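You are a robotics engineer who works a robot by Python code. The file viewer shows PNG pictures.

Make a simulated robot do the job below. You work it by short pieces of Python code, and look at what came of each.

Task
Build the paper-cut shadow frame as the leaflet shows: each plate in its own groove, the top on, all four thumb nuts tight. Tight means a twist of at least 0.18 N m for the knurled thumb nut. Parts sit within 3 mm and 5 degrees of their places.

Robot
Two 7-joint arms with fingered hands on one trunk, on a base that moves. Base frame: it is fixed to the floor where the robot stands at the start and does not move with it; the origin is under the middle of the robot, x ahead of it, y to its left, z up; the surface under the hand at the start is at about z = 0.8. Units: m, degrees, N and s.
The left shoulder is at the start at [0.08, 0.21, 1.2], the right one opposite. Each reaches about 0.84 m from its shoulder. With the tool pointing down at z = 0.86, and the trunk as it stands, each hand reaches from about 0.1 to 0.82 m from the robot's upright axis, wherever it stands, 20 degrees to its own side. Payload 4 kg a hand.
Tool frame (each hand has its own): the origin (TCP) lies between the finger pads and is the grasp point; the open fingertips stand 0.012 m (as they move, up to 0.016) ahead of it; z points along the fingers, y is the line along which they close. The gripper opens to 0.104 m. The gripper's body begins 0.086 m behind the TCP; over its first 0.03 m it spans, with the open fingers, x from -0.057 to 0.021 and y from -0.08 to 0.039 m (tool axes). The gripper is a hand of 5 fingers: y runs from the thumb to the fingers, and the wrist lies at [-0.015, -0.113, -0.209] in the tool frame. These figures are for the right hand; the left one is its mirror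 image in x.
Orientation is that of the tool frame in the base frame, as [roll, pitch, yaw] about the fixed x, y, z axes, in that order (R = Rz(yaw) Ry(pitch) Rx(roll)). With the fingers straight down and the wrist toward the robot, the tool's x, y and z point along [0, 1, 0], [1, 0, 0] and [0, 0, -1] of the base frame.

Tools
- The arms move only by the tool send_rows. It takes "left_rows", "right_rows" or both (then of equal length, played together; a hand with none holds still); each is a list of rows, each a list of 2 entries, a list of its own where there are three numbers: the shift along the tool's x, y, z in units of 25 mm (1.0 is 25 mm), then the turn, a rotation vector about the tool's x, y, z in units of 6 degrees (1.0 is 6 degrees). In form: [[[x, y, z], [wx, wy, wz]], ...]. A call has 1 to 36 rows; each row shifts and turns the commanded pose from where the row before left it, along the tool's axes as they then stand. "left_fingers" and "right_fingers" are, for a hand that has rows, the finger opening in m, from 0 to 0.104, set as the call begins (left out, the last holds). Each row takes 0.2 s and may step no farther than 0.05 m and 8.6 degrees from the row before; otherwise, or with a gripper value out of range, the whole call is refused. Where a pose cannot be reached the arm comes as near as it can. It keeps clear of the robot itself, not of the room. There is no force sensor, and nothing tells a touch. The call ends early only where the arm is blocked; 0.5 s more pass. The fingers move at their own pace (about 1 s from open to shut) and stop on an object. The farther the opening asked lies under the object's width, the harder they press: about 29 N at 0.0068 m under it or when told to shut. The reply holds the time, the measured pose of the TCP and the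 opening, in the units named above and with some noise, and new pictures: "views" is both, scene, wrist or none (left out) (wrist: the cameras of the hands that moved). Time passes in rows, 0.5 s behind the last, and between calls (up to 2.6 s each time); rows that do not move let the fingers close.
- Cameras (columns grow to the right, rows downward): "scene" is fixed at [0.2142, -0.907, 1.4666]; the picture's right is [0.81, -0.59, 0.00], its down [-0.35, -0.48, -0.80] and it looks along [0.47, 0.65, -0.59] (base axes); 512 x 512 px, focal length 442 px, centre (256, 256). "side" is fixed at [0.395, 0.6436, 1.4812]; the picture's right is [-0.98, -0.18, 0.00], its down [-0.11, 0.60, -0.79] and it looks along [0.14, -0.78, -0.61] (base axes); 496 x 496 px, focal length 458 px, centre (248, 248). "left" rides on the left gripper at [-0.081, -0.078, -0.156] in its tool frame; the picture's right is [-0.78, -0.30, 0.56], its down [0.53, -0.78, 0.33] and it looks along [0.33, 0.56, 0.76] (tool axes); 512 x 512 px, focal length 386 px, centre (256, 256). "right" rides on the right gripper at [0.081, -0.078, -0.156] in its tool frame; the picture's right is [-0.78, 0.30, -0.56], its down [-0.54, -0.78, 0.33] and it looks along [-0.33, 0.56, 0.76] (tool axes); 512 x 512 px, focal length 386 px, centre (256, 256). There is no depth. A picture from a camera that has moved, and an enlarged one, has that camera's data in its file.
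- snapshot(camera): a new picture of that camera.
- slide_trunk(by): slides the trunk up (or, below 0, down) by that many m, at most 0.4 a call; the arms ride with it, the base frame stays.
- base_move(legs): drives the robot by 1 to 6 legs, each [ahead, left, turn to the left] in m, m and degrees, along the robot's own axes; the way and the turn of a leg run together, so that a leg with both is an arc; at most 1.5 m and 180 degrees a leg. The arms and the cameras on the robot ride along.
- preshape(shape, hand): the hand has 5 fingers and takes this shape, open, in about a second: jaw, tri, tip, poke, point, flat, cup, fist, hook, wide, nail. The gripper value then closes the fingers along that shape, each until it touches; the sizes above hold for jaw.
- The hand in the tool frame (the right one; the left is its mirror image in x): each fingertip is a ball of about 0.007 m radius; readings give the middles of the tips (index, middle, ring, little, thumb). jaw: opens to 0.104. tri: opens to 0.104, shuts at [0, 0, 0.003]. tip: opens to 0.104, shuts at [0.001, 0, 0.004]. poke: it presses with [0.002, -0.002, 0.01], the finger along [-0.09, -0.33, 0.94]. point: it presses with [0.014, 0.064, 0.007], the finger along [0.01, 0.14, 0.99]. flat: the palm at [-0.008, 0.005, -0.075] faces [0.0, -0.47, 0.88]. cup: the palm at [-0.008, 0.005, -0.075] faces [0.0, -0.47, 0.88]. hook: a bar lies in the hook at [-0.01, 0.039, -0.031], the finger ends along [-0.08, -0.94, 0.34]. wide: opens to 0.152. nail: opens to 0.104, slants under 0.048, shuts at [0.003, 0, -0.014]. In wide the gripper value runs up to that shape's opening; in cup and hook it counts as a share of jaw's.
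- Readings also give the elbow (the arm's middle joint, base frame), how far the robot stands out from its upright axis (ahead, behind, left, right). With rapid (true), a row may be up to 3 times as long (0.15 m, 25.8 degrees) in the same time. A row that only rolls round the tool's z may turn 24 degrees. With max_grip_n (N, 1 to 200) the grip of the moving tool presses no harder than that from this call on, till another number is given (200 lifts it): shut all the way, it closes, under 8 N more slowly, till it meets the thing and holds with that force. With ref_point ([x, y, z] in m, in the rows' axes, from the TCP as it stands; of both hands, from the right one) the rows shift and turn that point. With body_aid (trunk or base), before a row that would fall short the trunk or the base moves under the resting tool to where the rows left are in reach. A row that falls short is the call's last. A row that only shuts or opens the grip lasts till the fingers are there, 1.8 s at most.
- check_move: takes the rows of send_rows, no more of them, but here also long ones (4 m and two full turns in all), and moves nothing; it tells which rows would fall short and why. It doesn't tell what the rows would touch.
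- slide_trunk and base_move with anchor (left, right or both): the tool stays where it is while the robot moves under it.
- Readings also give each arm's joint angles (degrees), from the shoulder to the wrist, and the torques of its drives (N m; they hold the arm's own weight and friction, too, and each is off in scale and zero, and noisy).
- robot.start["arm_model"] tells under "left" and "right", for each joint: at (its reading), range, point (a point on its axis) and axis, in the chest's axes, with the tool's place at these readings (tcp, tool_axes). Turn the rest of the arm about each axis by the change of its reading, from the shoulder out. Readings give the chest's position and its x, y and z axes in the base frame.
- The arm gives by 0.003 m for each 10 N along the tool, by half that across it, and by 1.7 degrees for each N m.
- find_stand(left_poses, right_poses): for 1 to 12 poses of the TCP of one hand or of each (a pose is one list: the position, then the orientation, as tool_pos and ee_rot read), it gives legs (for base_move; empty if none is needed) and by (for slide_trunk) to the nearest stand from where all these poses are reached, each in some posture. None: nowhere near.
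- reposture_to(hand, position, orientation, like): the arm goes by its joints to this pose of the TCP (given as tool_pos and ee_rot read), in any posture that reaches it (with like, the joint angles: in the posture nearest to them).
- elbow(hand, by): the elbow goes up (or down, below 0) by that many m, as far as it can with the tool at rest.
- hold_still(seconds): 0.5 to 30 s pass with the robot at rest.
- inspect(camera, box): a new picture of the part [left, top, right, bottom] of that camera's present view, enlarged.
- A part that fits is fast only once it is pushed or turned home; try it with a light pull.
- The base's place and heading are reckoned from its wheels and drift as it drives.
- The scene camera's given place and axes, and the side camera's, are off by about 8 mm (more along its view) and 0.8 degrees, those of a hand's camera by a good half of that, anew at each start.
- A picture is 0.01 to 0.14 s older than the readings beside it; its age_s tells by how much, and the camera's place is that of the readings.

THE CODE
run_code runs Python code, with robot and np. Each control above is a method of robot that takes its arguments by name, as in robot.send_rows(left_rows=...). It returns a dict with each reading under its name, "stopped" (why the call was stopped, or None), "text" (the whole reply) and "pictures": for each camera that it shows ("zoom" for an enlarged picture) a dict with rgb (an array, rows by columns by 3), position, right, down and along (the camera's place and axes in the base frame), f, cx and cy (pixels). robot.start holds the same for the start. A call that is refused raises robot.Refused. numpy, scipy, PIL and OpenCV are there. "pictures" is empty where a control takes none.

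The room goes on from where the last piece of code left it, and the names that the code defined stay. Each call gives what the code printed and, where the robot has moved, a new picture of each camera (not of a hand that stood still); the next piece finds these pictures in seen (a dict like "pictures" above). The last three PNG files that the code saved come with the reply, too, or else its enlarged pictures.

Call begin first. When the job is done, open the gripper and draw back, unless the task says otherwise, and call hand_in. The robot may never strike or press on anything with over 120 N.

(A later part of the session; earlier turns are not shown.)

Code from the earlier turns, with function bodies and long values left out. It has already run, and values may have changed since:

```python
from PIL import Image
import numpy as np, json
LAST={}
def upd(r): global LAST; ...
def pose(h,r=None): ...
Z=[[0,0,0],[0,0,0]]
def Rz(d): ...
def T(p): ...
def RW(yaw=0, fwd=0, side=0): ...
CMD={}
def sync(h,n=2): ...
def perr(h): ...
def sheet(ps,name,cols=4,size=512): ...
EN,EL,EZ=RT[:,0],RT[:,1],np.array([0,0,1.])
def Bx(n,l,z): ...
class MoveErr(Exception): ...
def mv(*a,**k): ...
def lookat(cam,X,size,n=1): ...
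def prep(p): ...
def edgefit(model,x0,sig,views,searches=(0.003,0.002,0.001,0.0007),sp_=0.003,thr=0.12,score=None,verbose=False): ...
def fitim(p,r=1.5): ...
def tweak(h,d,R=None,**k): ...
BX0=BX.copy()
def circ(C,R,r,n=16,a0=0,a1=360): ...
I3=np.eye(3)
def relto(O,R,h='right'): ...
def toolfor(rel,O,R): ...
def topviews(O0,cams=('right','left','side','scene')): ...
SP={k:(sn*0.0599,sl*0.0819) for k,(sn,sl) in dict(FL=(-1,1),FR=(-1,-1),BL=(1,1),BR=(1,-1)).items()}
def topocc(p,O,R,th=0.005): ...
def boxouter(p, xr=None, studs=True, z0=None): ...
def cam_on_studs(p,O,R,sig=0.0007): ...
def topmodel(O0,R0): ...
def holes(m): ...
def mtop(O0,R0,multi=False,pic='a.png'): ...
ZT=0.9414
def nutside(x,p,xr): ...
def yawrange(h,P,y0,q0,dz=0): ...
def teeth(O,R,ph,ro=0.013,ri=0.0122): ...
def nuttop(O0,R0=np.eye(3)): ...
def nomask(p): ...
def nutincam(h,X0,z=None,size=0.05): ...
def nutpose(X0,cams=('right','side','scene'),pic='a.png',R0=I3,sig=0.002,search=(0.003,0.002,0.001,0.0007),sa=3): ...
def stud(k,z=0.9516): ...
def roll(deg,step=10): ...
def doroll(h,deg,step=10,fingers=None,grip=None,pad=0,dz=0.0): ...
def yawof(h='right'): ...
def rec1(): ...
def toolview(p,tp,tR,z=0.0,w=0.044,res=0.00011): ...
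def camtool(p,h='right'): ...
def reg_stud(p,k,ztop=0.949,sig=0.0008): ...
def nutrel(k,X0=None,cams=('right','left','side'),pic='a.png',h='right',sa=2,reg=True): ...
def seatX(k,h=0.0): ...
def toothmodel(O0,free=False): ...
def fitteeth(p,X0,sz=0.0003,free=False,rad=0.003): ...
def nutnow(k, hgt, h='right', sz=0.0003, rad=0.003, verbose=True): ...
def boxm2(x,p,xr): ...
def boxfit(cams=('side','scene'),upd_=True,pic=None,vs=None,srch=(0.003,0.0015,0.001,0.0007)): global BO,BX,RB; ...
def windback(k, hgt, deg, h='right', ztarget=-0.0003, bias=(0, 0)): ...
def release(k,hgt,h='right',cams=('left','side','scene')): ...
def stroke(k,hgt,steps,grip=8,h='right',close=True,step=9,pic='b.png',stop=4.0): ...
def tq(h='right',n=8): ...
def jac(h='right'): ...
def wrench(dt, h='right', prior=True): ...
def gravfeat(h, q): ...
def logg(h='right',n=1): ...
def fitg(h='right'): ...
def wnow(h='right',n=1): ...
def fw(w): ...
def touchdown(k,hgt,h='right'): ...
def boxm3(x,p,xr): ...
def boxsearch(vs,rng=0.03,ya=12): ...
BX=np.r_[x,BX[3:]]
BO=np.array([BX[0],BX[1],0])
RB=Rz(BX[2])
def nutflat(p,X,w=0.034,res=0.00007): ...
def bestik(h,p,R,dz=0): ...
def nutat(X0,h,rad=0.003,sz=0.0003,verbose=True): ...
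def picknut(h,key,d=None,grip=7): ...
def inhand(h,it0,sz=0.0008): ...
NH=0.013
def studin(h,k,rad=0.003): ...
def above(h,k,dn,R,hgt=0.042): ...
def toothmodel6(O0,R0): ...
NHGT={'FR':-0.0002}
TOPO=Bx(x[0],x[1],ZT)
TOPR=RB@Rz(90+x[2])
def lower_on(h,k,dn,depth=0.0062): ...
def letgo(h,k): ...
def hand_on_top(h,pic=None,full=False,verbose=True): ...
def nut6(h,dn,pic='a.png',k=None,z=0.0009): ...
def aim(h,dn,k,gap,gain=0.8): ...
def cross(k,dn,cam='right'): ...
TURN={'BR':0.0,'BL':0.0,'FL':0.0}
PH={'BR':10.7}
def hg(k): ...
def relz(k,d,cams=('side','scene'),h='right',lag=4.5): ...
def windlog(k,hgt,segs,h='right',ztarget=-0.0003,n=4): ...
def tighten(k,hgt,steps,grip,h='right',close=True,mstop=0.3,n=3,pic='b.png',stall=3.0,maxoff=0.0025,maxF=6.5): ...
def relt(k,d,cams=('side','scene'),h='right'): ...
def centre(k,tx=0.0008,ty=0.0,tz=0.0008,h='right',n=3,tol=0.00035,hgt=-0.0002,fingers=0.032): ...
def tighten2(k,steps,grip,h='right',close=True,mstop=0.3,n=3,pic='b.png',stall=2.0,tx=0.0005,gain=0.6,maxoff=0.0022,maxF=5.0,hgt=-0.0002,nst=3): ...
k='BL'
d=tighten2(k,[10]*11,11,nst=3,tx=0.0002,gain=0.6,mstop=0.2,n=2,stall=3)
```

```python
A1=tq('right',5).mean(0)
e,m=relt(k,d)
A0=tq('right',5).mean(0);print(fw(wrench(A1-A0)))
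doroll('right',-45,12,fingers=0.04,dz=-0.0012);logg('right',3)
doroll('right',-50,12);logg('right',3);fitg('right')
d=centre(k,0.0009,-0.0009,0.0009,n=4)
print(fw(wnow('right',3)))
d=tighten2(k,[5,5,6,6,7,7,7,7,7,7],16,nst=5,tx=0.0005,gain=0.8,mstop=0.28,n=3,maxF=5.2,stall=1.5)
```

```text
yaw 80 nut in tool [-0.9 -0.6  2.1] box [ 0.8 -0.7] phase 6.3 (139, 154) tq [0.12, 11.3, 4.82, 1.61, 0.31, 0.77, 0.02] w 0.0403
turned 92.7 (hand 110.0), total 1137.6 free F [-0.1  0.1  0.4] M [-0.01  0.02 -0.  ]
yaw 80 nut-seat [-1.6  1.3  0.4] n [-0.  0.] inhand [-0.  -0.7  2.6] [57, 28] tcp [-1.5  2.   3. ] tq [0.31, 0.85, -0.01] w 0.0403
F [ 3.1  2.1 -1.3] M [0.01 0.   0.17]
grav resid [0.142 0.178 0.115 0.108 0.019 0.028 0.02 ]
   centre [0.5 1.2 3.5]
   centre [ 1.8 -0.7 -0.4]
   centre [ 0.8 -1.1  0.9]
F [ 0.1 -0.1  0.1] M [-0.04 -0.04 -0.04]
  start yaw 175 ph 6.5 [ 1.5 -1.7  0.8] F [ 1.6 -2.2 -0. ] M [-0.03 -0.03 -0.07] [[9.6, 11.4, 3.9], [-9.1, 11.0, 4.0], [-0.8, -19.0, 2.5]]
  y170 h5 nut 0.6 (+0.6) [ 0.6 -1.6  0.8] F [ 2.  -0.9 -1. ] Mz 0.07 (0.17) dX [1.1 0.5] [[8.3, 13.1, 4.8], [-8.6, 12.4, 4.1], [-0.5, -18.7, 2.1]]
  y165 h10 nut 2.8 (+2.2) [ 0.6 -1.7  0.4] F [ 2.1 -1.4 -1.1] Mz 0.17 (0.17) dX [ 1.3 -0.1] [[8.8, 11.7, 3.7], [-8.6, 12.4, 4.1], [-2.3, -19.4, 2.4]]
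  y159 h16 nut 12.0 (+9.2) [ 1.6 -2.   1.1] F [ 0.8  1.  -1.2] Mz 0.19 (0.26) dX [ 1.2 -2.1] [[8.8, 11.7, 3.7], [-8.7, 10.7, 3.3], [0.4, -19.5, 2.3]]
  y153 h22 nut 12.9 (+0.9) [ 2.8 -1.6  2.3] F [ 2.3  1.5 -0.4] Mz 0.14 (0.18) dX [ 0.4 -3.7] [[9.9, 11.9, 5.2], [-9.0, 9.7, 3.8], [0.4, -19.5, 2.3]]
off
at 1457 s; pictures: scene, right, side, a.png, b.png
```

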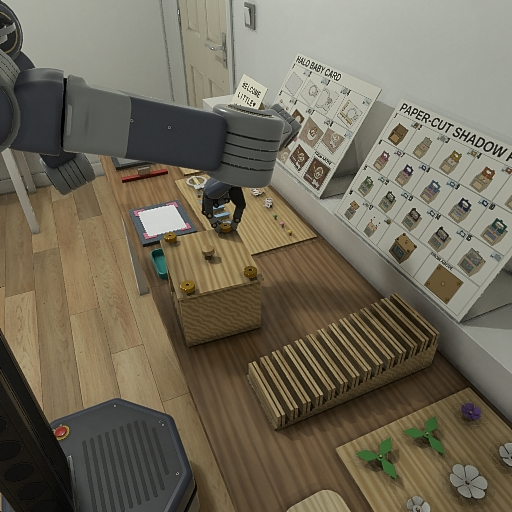

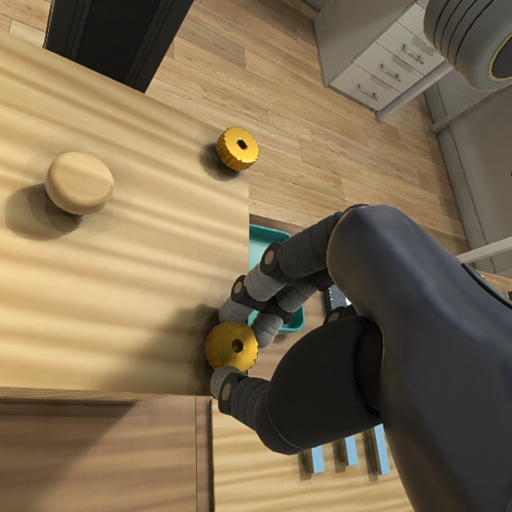

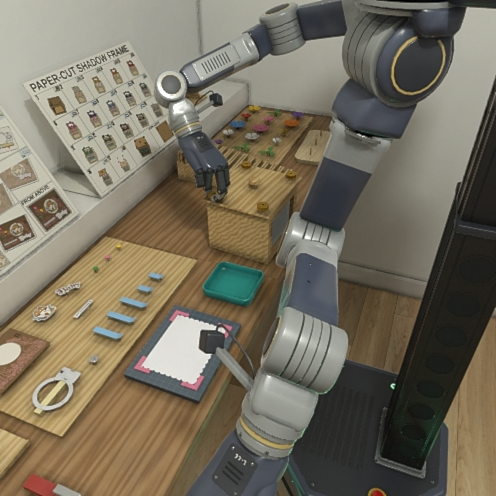

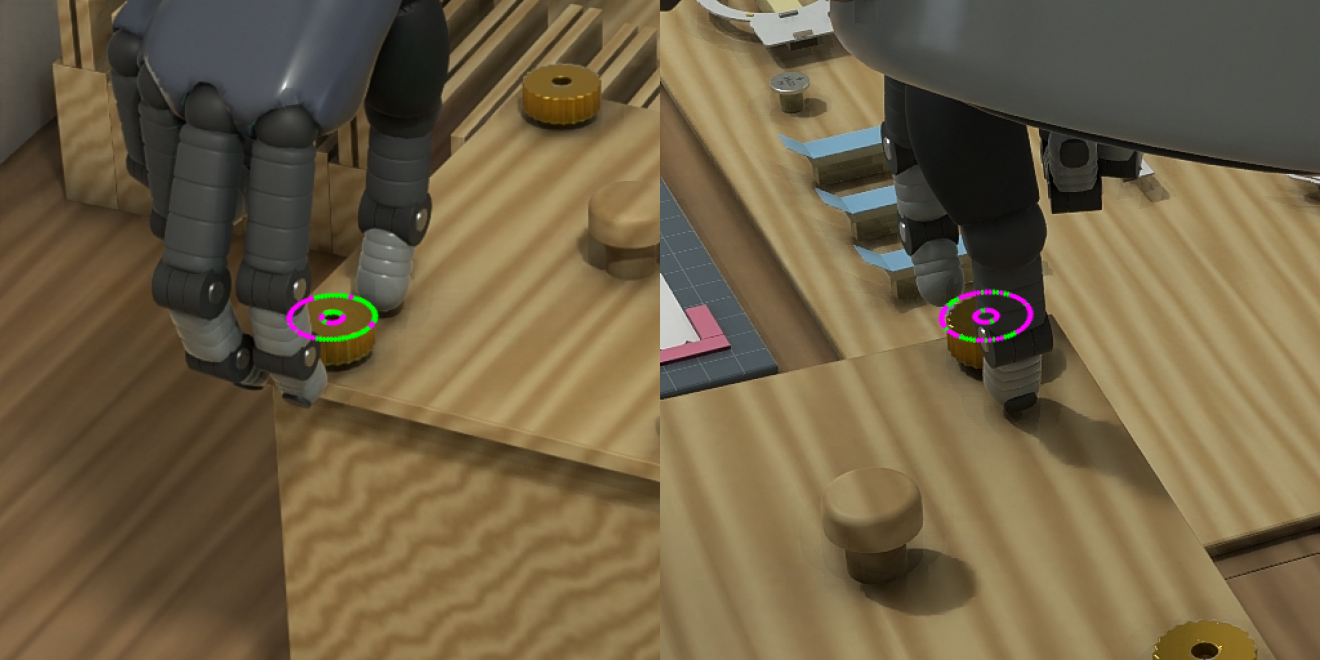

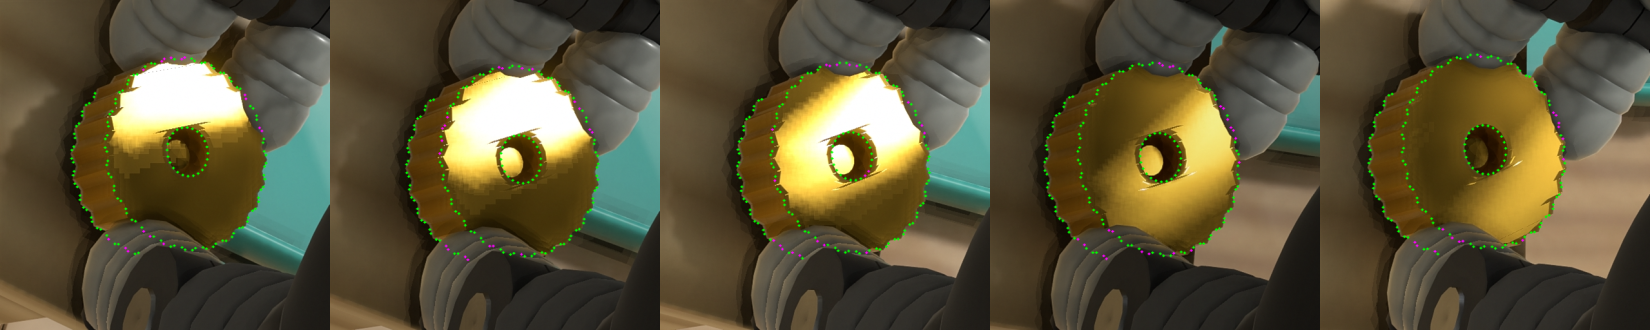

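```python
upd(robot.send_rows(right_rows=[Z]*3,right_fingers=0.042))
e=nutnow(k,-0.0002,rad=0.005)
print(PH[k],e['ph'],d['moved'])
tweak('right',[0,0,0.03],step=0.005)
BXold=BX.copy()
x=boxfit(upd_=False,pic='a.png',srch=(0.008,0.005,0.003,0.0015,0.001,0.0007))
print(TOPO,TOPR,BO)
```

```text
yaw 153 nut in tool [ 2.9 -1.6  2.4] box [ 0.3 -3.3] phase 9.4 (149, 154) tq [-0.04, 14.0, 3.71, 1.55, 0.88, -0.25, -0.01] w 0.043
6.270488695064911 9.404353032032441 12.861716664749979
box shift [-4.6 -2.6] yaw -2.01 [(64, 100), (85, 100)] [0.06 0.13 0.05]
[ 0.548  -0.2755  0.9414] [[ 0.2521 -0.9677  0.    ]
 [ 0.9677  0.2521  0.    ]
 [ 0.      0.      1.    ]] [ 0.5478 -0.2756  0.    ]
at 1460 s; pictures: scene, right, side, a.png
```

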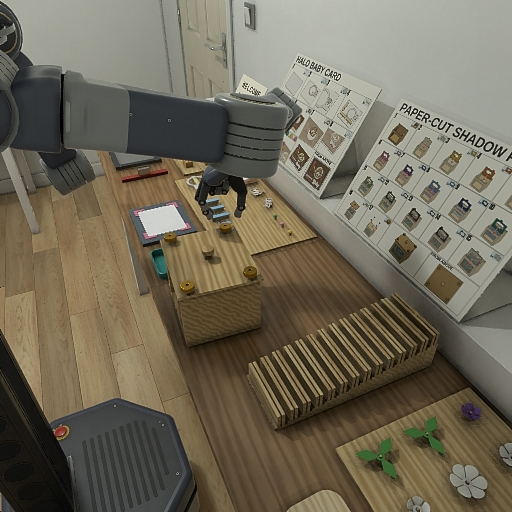

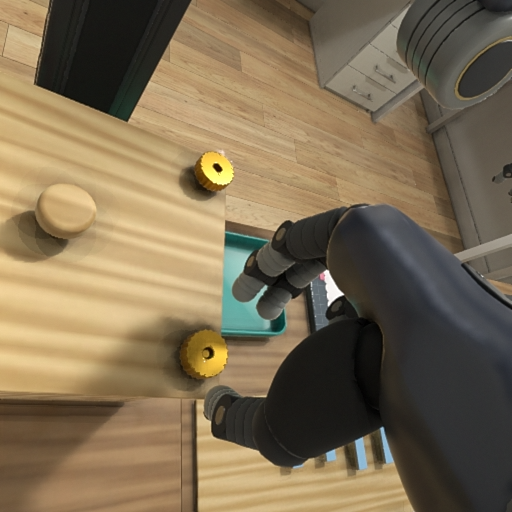

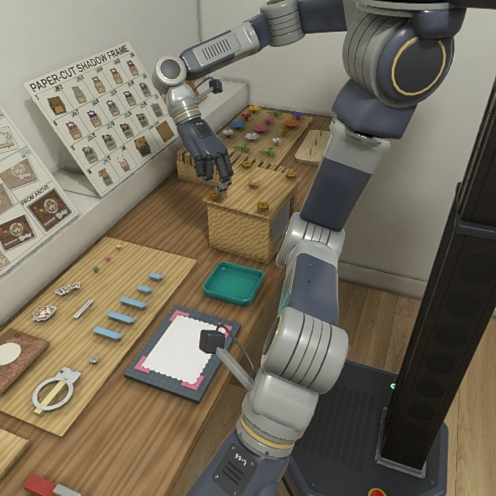

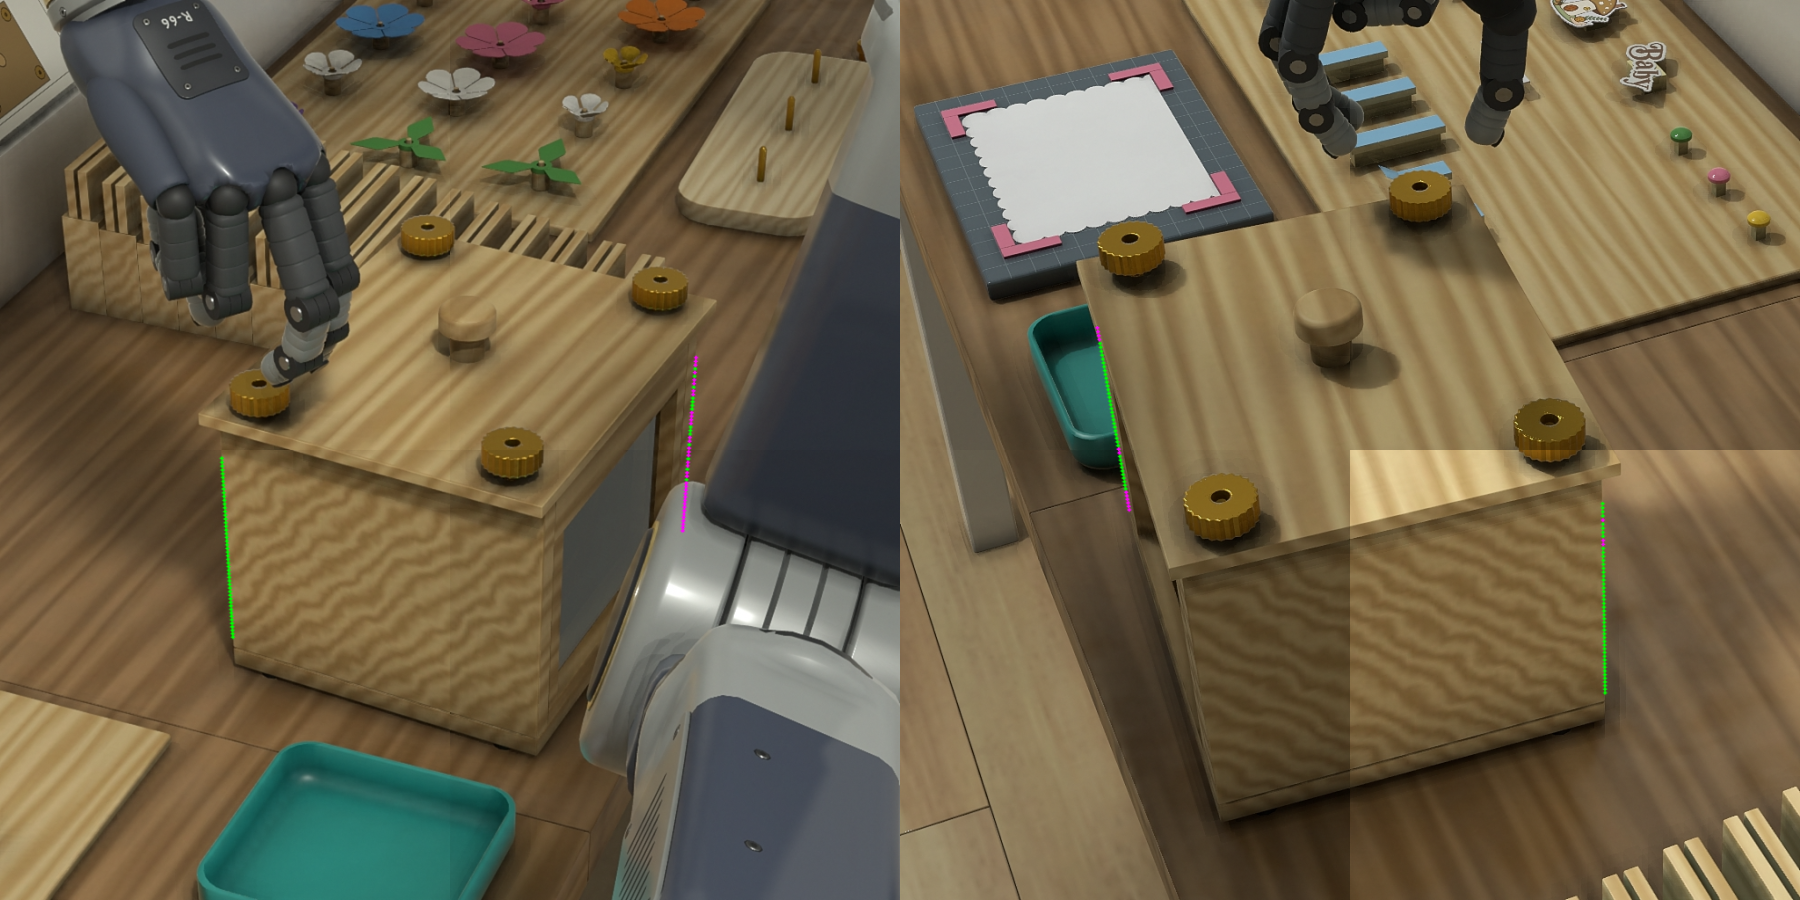

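```python
def boxm4(x,p,xr):
    O=np.array([x[0],x[1],0]);R=Rz(x[2]);S=boxm3(x,p,xr)
    for kk in SP:
        c=O+R@np.array([*SP[kk],ZT+NH+NHGT[kk]])
        S+=circ(c,I3,0.0122,16)+circ(c,I3,0.0033,8)
    return S
def boxfit2(cams=('side','scene'),pic=None,srch=(0.006,0.004,0.002,0.001,0.0007),upd_=True,x0=None):
    global BX,BO,RB,TOPO,TOPR
    vs=[nomask(lookat(c,Bx(0,0,0.90),0.27,2)) for c in cams]
    x,sd,info=edgefit(boxm4,BX[:3] if x0 is None else x0,[.004,.004,2],vs,searches=srch,sp_=0.002)
    print('box shift',np.round(np.r_[x[:2]-BX[:2],0]@RB*1e3,1)[:2],'yaw',round(x[2]-BX[2],2),info,np.round(sd*[1e3,1e3,1],2),'table',np.round(T(np.r_[x[:2],0]),4),round(x[2],1))
    if pic: sheet([fitim(p) for p in vs],pic,len(vs),900)
    if upd_:
        BX=np.r_[x,BX[3:]];BO=np.array([BX[0],BX[1],0]);RB=Rz(BX[2]);TOPO=BO+EZ*ZT;TOPR=RB@Rz(90)
    return x
NHGT['BL']=-0.0002
x=boxfit2(pic='a.png',x0=x)
d=nutat(seatX(k,-0.0002),'right')
```

```text
box shift [-4.6 -2.5] yaw -2.11 [(313, 634), (413, 634)] [0.04 0.06 0.03] table [ 0.5844 -0.1724  0.    ] -16.2
nut in tool [ 3.6 -1.3 31.3] vs map [-1.6  2.7 -0. ] phase 9.2 (153, 154) w 0.043 perr [-1.5 -0.1  2.6]
at 1460 s; pictures: a.png
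```

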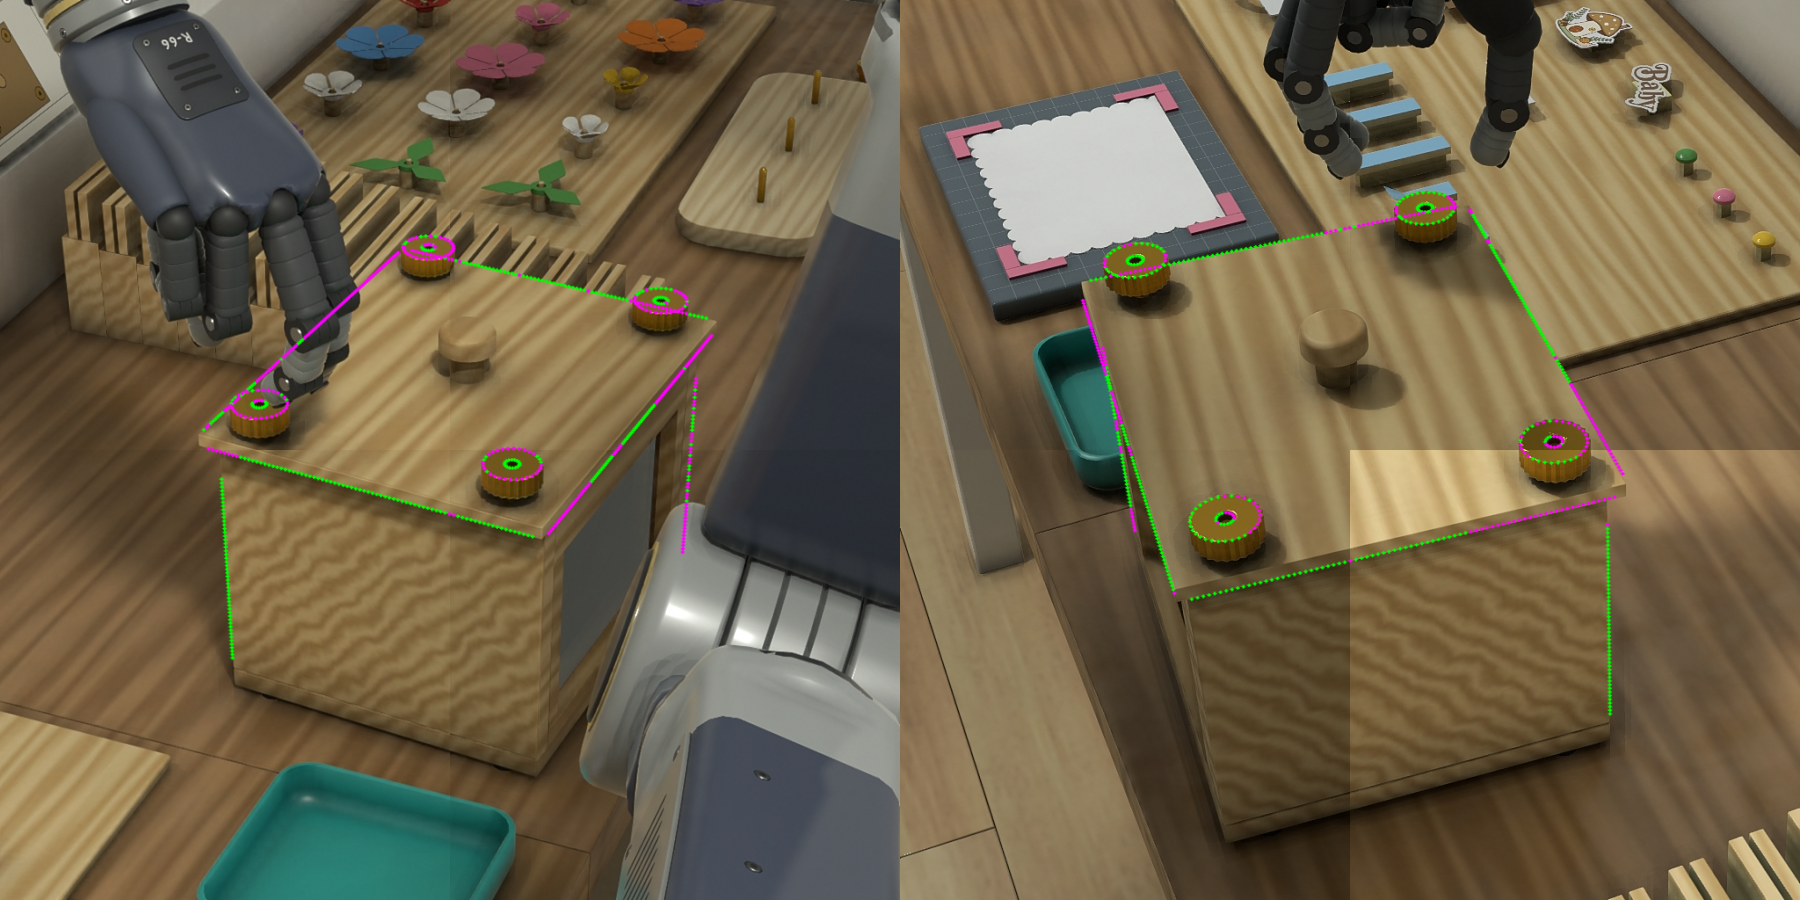

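```python
nutnow.__defaults__=('right',0.0003,0.0045,True)
TURN['BL']=1147.5;PH['BL']=9.3
def helpdir(k,h='right'):
    r=stud(k,0)-BO;r[2]=0;t=np.cross(EZ,r)/np.linalg.norm(r);return (t@pose(h)[1])[:2],np.linalg.norm(r)
def boxload(k,w,Mz,h='right'):
    t,r=helpdir(k,h);M=-Mz+r*(t@w[:2]);return np.hypot(np.hypot(*w[:2])/5.0,M/0.42)
def gripc(k,grip,h='right',tx=0.0003,ty=-0.0004,tz=0.0009,lo=-0.0003,hi=0.0010):
    for i in range(3):
        d=centre(k,tx,ty,tz,n=4)
        upd(robot.send_rows(**{h+'_rows':[Z]*5,h+'_fingers':0.0,'max_grip_n':8}))
        upd(robot.send_rows(**{h+'_rows':[Z]*3,'max_grip_n':grip}))
        d=nutnow(k,-0.0002,h,verbose=False);w=wnow(h,3);print('  gripped',np.round(d['it']*1e3,1),fw(w),LAST[h+'_gripper_width'])
        if lo<d['it'][0]<hi and d['it'][2]<0.0018: return d
        upd(robot.send_rows(**{h+'_rows':[Z]*3,h+'_fingers':0.036}))
    raise MoveErr('no good grip')
def tighten3(k,steps,grip,h='right',mstop=0.3,n=3,pic='b.png',stall=1.5,tx=0.0003,gain=0.7,maxoff=0.002,fhelp=1.5,hgt=-0.0002,nst=5,maxload=1.15):
    d=nutnow(k,hgt,h,verbose=False);ph=d['ph'];ims=[fitim(d['p'])];w=wnow(h,3);X0=d['X'].copy()
    print('  start yaw %.0f ph %.1f'%(yawof(h),ph),np.round(d['it']*1e3,1),fw(w),'help',np.round(helpdir(k)[0],2));tot=0;mv_=0;log=[];why='end';slow=0
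    for i,a in enumerate(steps):
        t,r=helpdir(k,h)
        sx=float(np.clip((d['it'][0]-tx)*gain,-0.0006,0.0004))
        if abs(w[0])>2.8 and sx*w[0]>0: sx=0
        if w[0]>1.0 and t[0]<0.2: sx=min(sx,-0.0002)
        fy=fhelp*t[1]
        sy=float(np.clip((fy-w[1])*0.0003,-0.0006,0.0006))
        sz=float(np.clip((0.7-w[2])*0.0002,-0.0004,0.0004))
        if d['it'][2]<0.0006: sz=min(sz,0)
        sh=np.array([sx,sy,sz]);nr=max(1,int(np.ceil(a/4)));p,R=CMD[h]
        upd(robot.send_rows(**{h+'_rows':[[list(sh/nr/0.025),[0,0,a/nr/6]] for j in range(nr)],'max_grip_n':grip}));CMD[h]=(p+R@sh,R@Rz(a))
        tot+=a;w1=wnow(h,1);w=wnow(h,n)
        d=nutnow(k,hgt,h,verbose=False);ims.append(fitim(d['p']))
        moved=(ph-d['ph']+(15-a)/2)%15-(15-a)/2;ph=d['ph'];mv_+=moved
        Mz=w[5]-(d['it'][0]*w[1]-d['it'][1]*w[0]);ld=boxload(k,w,Mz);dX=(d['X']-X0)@RB*1e3
        print('  y%.0f h%.0f nut %.1f (+%.1f)'%(yawof(h),tot,mv_,moved),np.round(d['it']*1e3,1),'F',np.round(w[:3],1),'Mz %.2f (%.2f) load %.2f'%(Mz,w1[5],ld),'dX',np.round(dX,1)[:2],LAST[h+'_gripper_width']);log.append((tot,mv_,Mz))
        if len(log)>1 and (log[-1][2]+log[-2][2])/2>mstop: why='torque';break
        slow=slow+1 if (i>=nst and moved<stall*a/10) else 0
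        if slow>=2: why='stall';break
        if abs(d['it'][0])>maxoff or abs(d['it'][1])>0.003: why='off';break
        if ld>maxload: why='load';break
        if np.hypot(*dX[:2])>2.8: why='box';break
    print(why)
    if pic: sheet(ims,pic,min(len(ims),6),330)
    d['w']=w;d['tot']=tot;d['moved']=mv_;d['log']=log;return d
doroll('right',-17,10)
d=nutnow(k,-0.0002)
tweak('right',np.r_[d['off'][:2]*0.9,-0.026],step=0.005,fingers=0.04);logg('right',4);fitg('right')
d=gripc(k,16)
d=tighten3(k,[0,5,5,6,6,7,7,7,7,7,7],16,mstop=0.27)
```

```text
yaw 170 nut in tool [ 4.6 -0.3 31.2] box [-0.1 -4.6] phase 9.1 (148, 154) tq [0.25, 14.93, 3.49, 1.08, 0.8, -0.44, -0.04] w 0.043
grav resid [0.141 0.175 0.113 0.106 0.019 0.028 0.02 ]
   centre [-0.1  0.2  5.9]
   centre [-0.1 -0.4  3. ]
   centre [ 0.6 -0.2  0.6]
  gripped [ 1.6 -0.6  0.1] F [2.1 0.  1. ] M [-0.    0.   -0.05] 0.0159
   centre [ 0.9 -0.5  0.5]
   centre [ 0.5 -1.1  0.6]
   centre [0.3 0.1 0.9]
   centre [ 0.5 -0.   1. ]
  gripped [ 0.2 -0.4  1.5] F [0.9 0.1 0.6] M [ 0.01  0.02 -0.01] 0.0161
  start yaw 170 ph 9.2 [ 0.1 -0.4  1.4] F [ 0.8 -0.1  0.3] M [-0.01 -0.01  0.02] help [-0.52  0.85]
  y170 h0 nut -0.1 (+-0.1) [ 0.1 -0.4  1.4] F [ 0.8 -0.2  0.2] Mz 0.03 (0.04) load 0.26 dX [-0. -0.] 0.0161
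  y165 h5 nut -0.1 (+-0.0) [ 0.4 -0.6  1.1] F [0.2 1.7 1.7] Mz 0.05 (0.04) load 0.41 dX [0.4 0.1] 0.0158
  y160 h10 nut 0.9 (+1.0) [ 0.1 -0.8  1.1] F [ 1.6  2.2 -0.8] Mz 0.10 (0.07) load 0.55 dX [0.8 0.1] 0.0143
  y154 h16 nut 1.9 (+0.9) [ 0.2 -0.7  1.3] F [2.2 2.5 2. ] Mz 0.19 (0.20) load 0.67 dX [0.8 0.3] 0.0144
  y148 h22 nut 10.8 (+9.0) [ 1.4 -0.4  0.9] F [3.6 1.1 0.6] Mz 0.22 (0.22) load 0.86 dX [0.9 0.2] 0.0157
  y141 h29 nut 16.9 (+6.1) [ 1.5 -0.6  1. ] F [3.3 1.5 0.6] Mz 0.26 (0.29) load 0.77 dX [1.  0.4] 0.0146
  y134 h36 nut 21.8 (+4.8) [ 1.6 -0.7  0.9] F [ 3.5  1.4 -0.3] Mz 0.27 (0.33) load 0.79 dX [1.2 0.2] 0.0155
  y127 h43 nut 28.7 (+7.0) [ 1.7 -0.7  0.7] F [3.3 1.4 0.9] Mz 0.24 (0.24) load 0.72 dX [0.6 0.6] 0.0156
  y120 h50 nut 34.2 (+5.5) [ 2.2 -0.8  0.6] F [3.  1.3 0.2] Mz 0.28 (0.38) load 0.68 dX [ 0.5 -0.6] 0.0155
off
at 1494 s; pictures: scene, right, side, b.png
```

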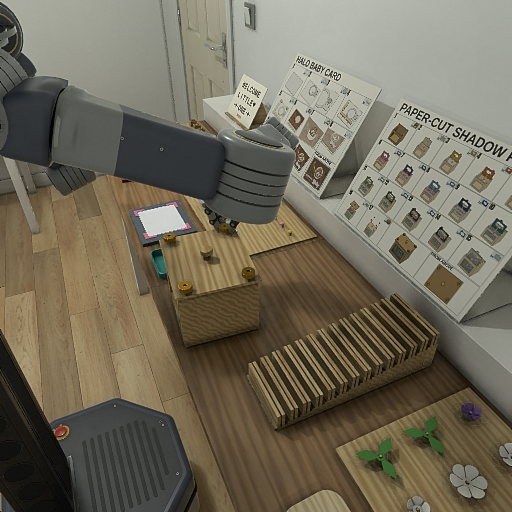

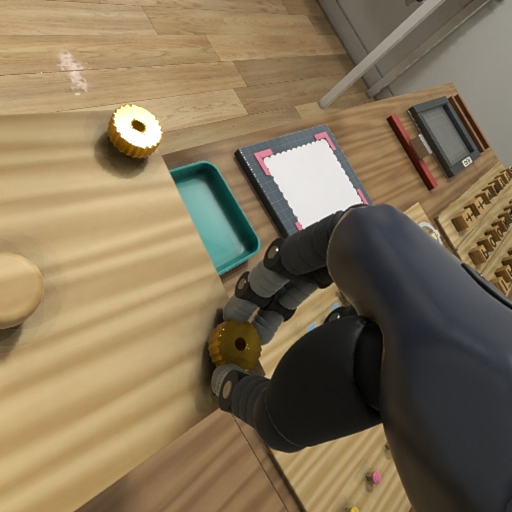

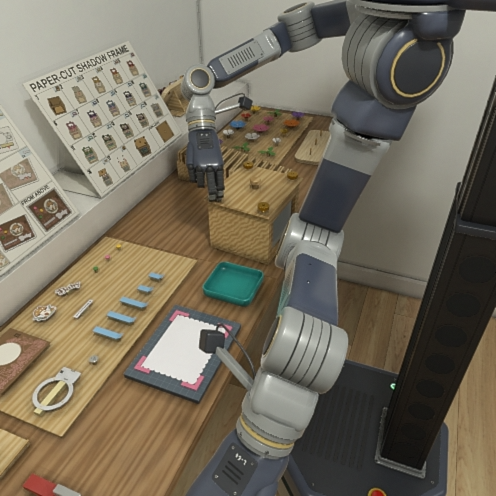

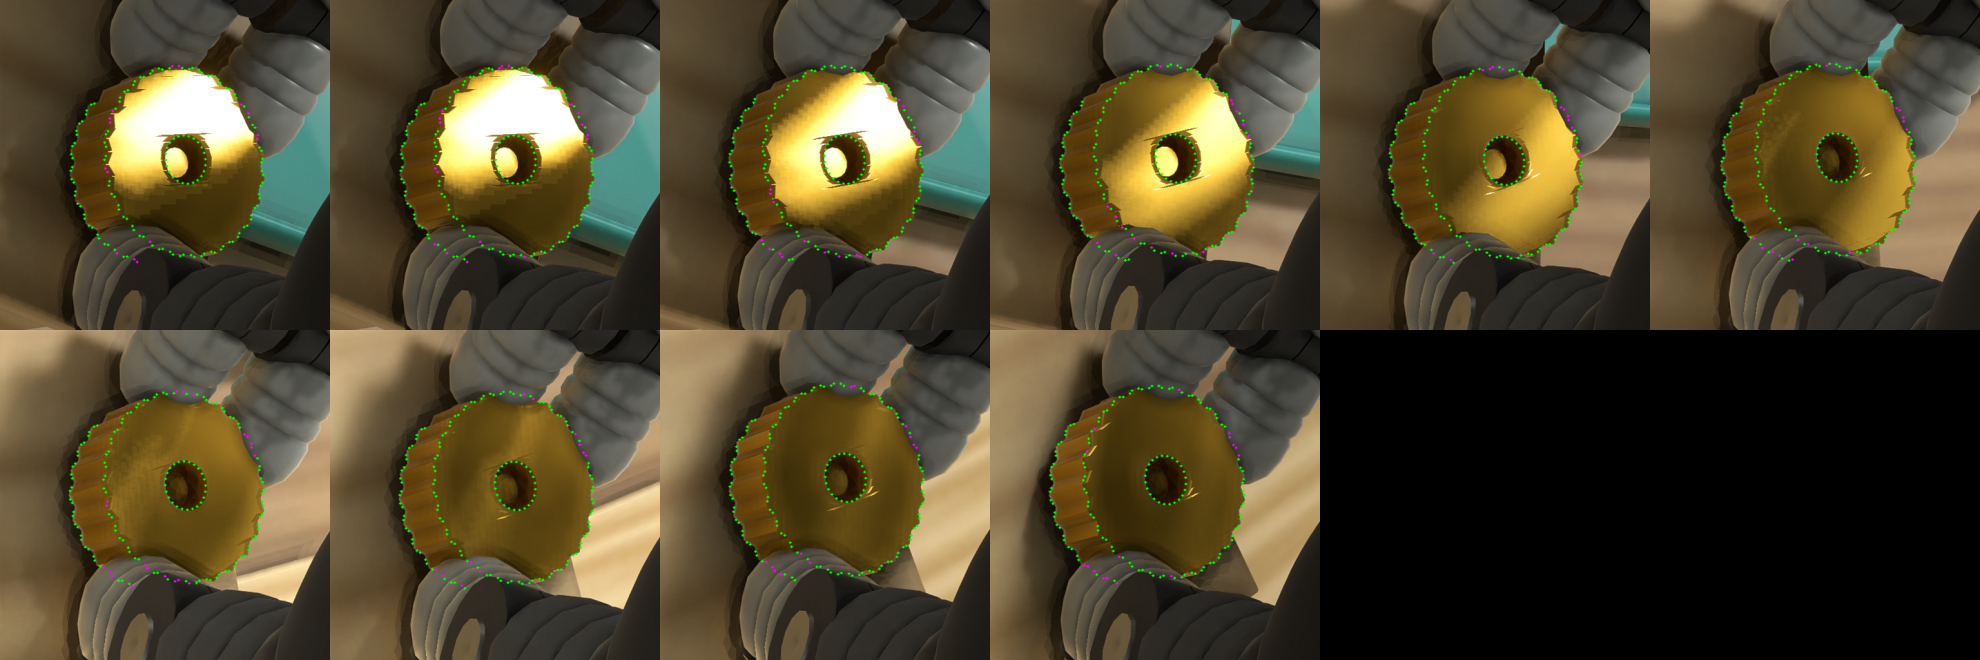

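```python
A1=tq('right',8).mean(0)
upd(robot.send_rows(right_rows=[Z]*3,right_fingers=0.042))
e=nutnow(k,-0.0002)
A0=tq('right',8).mean(0);print(np.round(A1-A0,3),fw(wrench(A1-A0)))
tweak('right',[0,0,0.035],step=0.005)
y0=BX[2];x=boxfit2(pic=None)
dl=((PH[k]-e['ph'])-d['moved']+7.5)%15-7.5
TURN[k]+=d['moved']+dl+(x[2]-y0);PH[k]=e['ph'];print(TURN)
```

```text
yaw 120 nut in tool [ 3.  -0.8  0.8] box [-2.1 -2.4] phase 2.4 (150, 154) tq [-0.16, 12.51, 4.49, 2.07, 0.85, 0.17, 0.01] w 0.0413
[-0.262 -0.561  0.122  0.344  0.318  0.021  0.211] F [ 0.7  1.2 -0.1] M [ 0.   -0.    0.21]
box shift [-1.7  0.2] yaw 0.07 [(150, 634), (128, 634)] [0.06 0.11 0.05] table [ 0.5827 -0.172   0.    ] -16.1
{'BR': np.float64(1185.5256973004075), 'BL': np.float64(1184.4833909667714), 'FL': 0.0}
at 1506 s; pictures: scene, right, side, 5497_zoom.png, 5498_zoom.png, 5499_zoom.png
```

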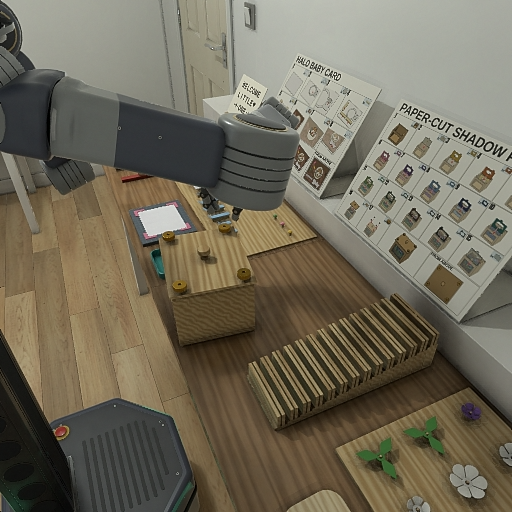

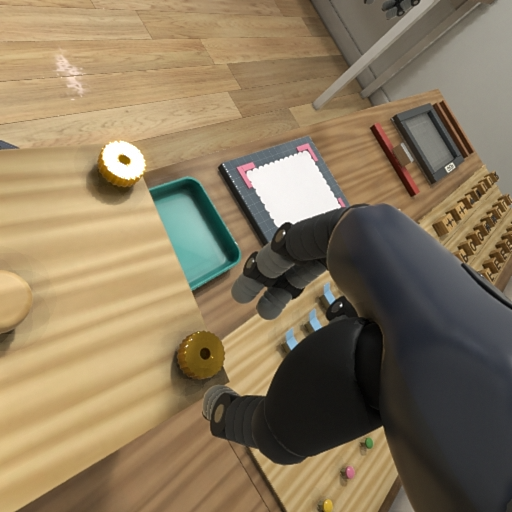

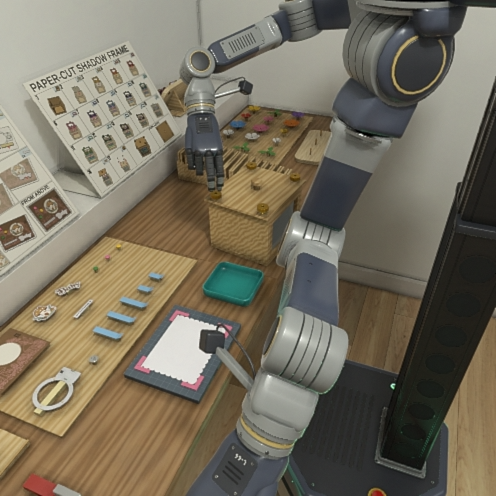

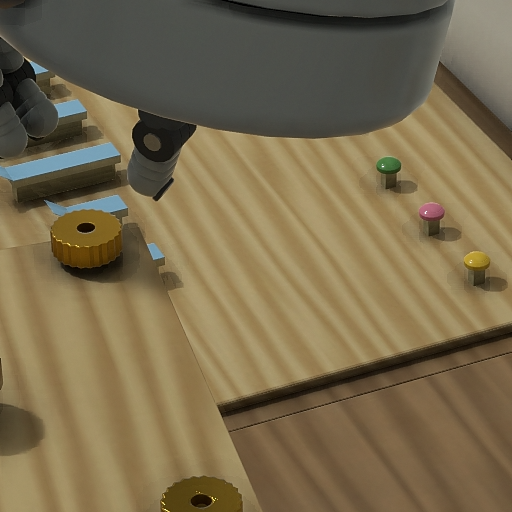

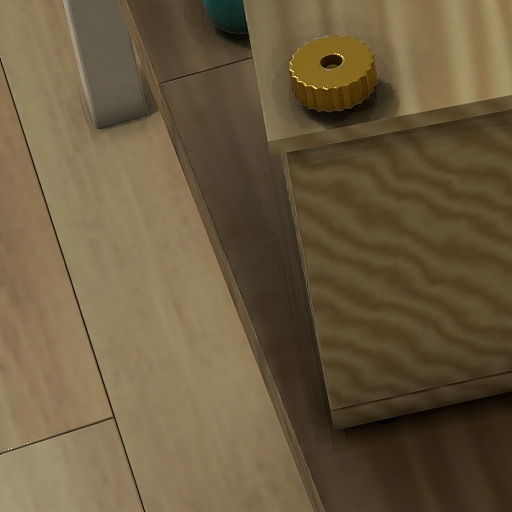

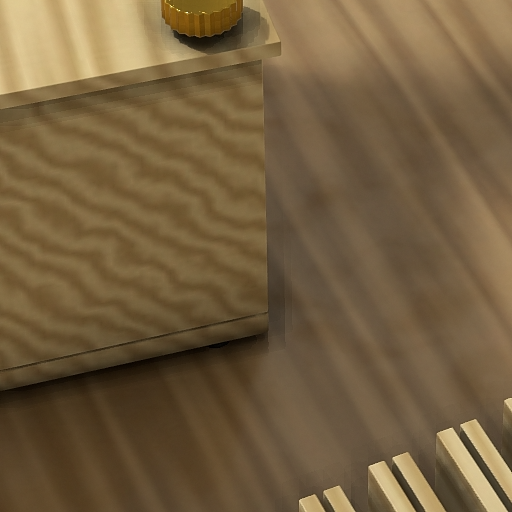

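```python
vs=[nomask(lookat(c,Bx(0,0,0.90),0.27,2)) for c in ('side','scene')]
for p in vs: prep(p)
b=boxsearch(vs,rng=0.016,ya=7.5);print(b)
x=boxfit2(pic='a.png',x0=np.array(b[0][1:]),srch=(0.003,0.002,0.001,0.0007))
for s in(1,-1): print(np.round(T(Bx(-0.076,s*0.0878,0.8)),4))
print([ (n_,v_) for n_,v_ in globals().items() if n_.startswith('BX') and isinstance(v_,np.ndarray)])
```

```text
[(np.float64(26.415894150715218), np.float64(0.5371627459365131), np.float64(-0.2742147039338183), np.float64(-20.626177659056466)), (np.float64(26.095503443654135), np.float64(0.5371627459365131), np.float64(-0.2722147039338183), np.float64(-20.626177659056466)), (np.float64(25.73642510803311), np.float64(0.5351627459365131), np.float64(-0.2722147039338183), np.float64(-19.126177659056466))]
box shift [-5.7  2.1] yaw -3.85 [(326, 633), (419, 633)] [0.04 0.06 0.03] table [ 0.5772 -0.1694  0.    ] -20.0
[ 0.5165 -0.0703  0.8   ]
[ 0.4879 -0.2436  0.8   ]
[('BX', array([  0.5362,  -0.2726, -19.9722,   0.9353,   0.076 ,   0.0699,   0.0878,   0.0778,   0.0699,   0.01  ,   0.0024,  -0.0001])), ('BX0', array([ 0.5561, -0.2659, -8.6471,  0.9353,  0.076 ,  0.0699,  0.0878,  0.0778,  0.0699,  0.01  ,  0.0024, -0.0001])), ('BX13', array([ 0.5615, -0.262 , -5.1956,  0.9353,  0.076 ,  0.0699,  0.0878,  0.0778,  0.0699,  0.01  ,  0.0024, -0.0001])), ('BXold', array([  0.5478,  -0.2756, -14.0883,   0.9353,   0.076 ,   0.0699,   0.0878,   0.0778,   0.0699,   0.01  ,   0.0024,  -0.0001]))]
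at 1506 s; pictures: a.png
```

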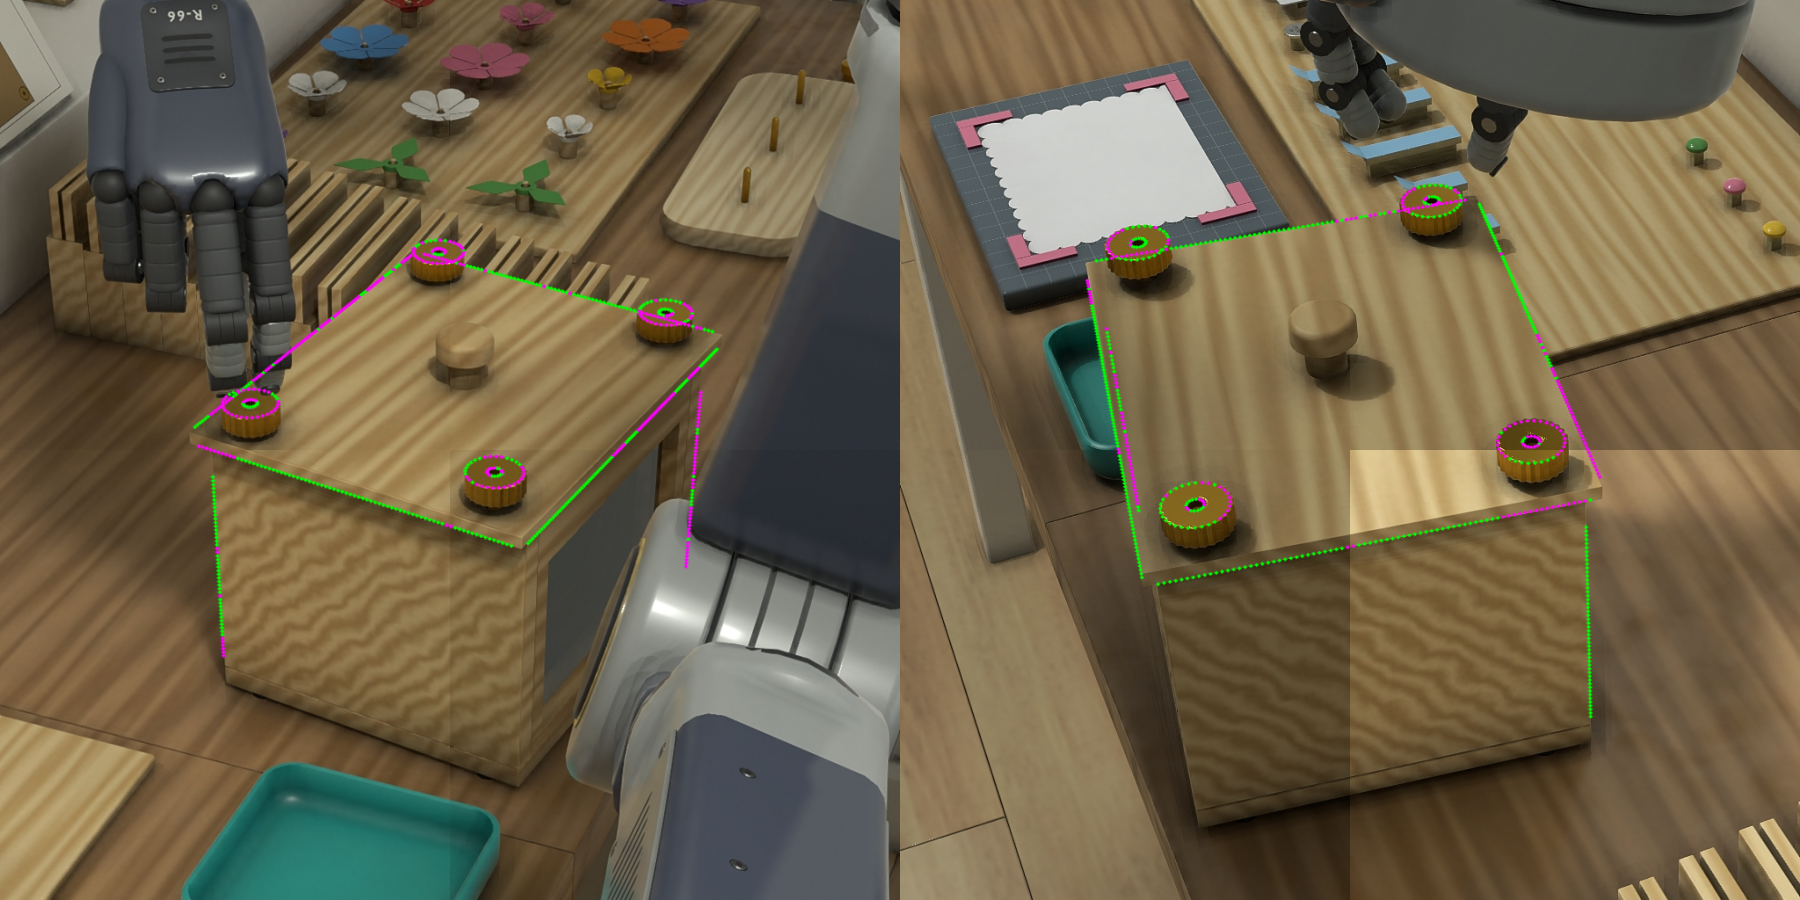

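```python
TURN['BL']-=3.9
sync('right')
p0=CMD['right'][0]
mv('right',(np.r_[p0[:2],1.015],RW(110)),fingers=0.04)
X=seatX('FR',-0.0002)
mv('right',(np.r_[Bx(0,0,0)[:2],1.015],RW(65)))
mv('right',(np.r_[X[:2],1.015],RW(10)))
print(LAST['right_joint angles'],LAST['right_elbow'])
mv('right',(X+EZ*0.025,RW(10)))
k='FR';d=nutnow(k,-0.0002)
print(T(np.r_[BX0[:2],0]),T(BO),BX0[2],BX[2])
tgt=np.r_[BX0[:2],0]+Rz(BX0[2])@np.array([*SP['FR'],0]);print('FR shift wanted',T(tgt-stud('FR',0)))
Image.fromarray(nutflat(d['p'],d['X'])).save('a.png')
```

```text
[79.7, 57.0, -136.6, 143.7, 1.0, -79.5, 68.4] [0.2251, -0.6207, 1.1835]
yaw 10 nut in tool [ 0.2  0.4 24.1] box [0.4 0.4] phase 10.0 (152, 154) tq [0.22, 6.18, 1.61, 5.77, -0.63, 0.37, 0.02] w 0.0397
[ 0.5956 -0.1591  0.    ] [ 0.5772 -0.1694  0.    ] -8.647080490891055 -19.972153920252534
FR shift wanted [ 0.0337 -0.0026  0.    ]
at 1514 s; pictures: scene, right, side, a.png
```

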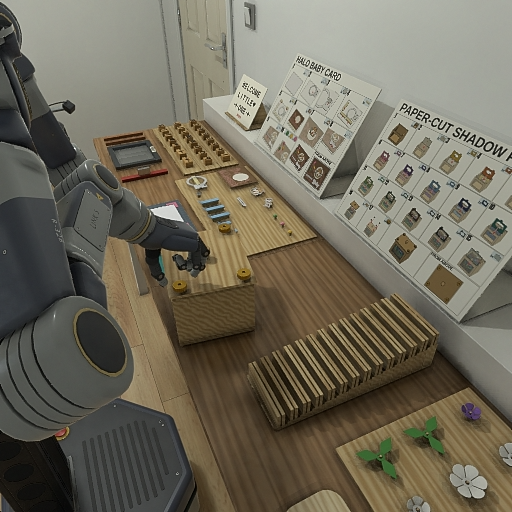

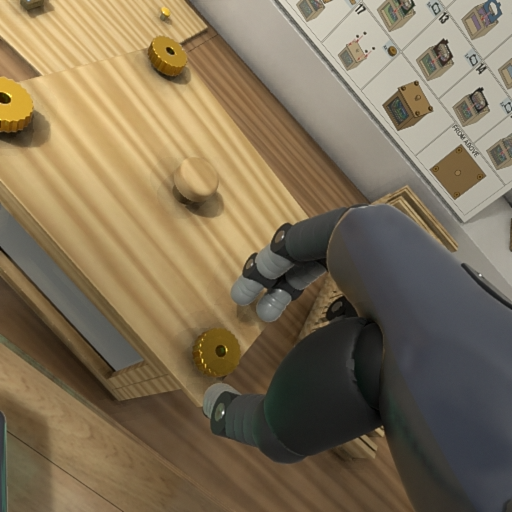

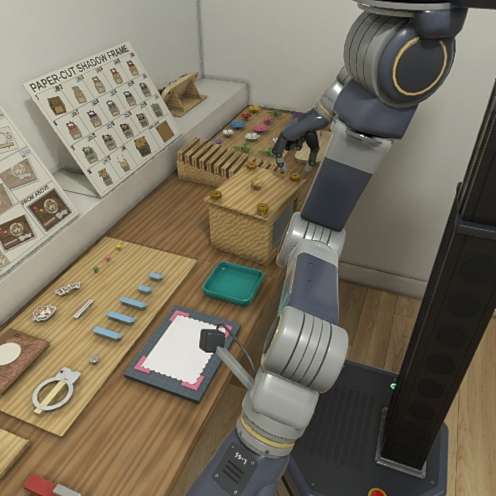

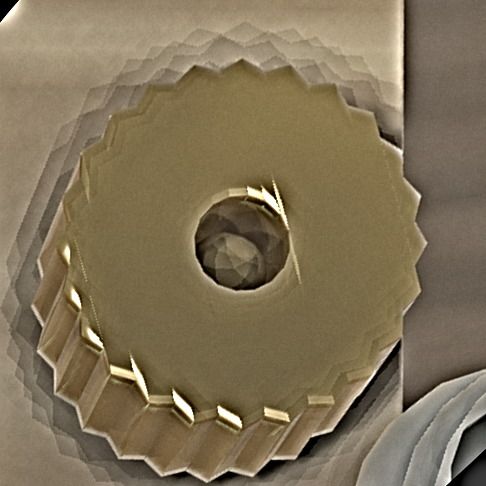

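```python
tweak('right',np.r_[d['off'][:2]*0.9,-0.019],step=0.005,fingers=0.04)
d=centre(k,0.0002,-0.0003,0.0010,n=4)
B0=tq('right',4).mean(0)
upd(robot.send_rows(right_rows=[Z]*5,right_fingers=0.0,max_grip_n=9))
d=nutnow(k,-0.0002)
def slide(dn,dl,dyaw,n):
    p,R=CMD['right'];v=(EN*dn+EL*dl)
    rows=[];Rc=R.copy()
    for i in range(n):
        rows.append([list(Rc.T@v/n/0.025),[0,0,-dyaw/n/6]]);Rc=Rc@Rz(-dyaw/n)
    r=upd(robot.send_rows(right_rows=rows,max_grip_n=9));CMD['right']=(p+v,Rc)
    print(r['stopped'],fw(wrench(np.array(LAST['right_joint torques'])-B0)),perr('right'),LAST['right_gripper_width'])
slide(0.010,-0.001,1.5,10)
tp,tR=pose('right');d=nutat(tp+tR@np.array([0,-0.001,0.001]),'right')
sheet([lookat('side',Bx(0,0,0.88),0.3,1),lookat('scene',Bx(0,0,0.88),0.3,1),fitim(d['p'])],'a.png',3,600)
```

```text
centre [-1.  -0.3  5.9]
   centre [ 0.8 -0.4  2.1]
   centre [ 0.4 -1.2  0.2]
   centre [-0.1  0.3  1.3]
yaw 10 nut in tool [0.1 0.5 1.1] box [0.5 0.2] phase 9.7 (135, 154) tq [-0.02, 6.44, 1.93, 5.34, -0.77, 0.23, 0.06] w 0.0186
None F [ 0.4  3.6 -0. ] M [ 0.04  0.09 -0.06] (array([-1.1,  0.5, -0.4]), array([-0.2 , -0.04,  0.2 ])) 0.0179
nut in tool [ 0.6 -1.3  0.7] vs map [ 0.1  0.2 -0.1] phase 11.9 (143, 152) w 0.0179 perr [-1.1  0.5 -0.4]
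at 1525 s; pictures: scene, right, side, a.png
```

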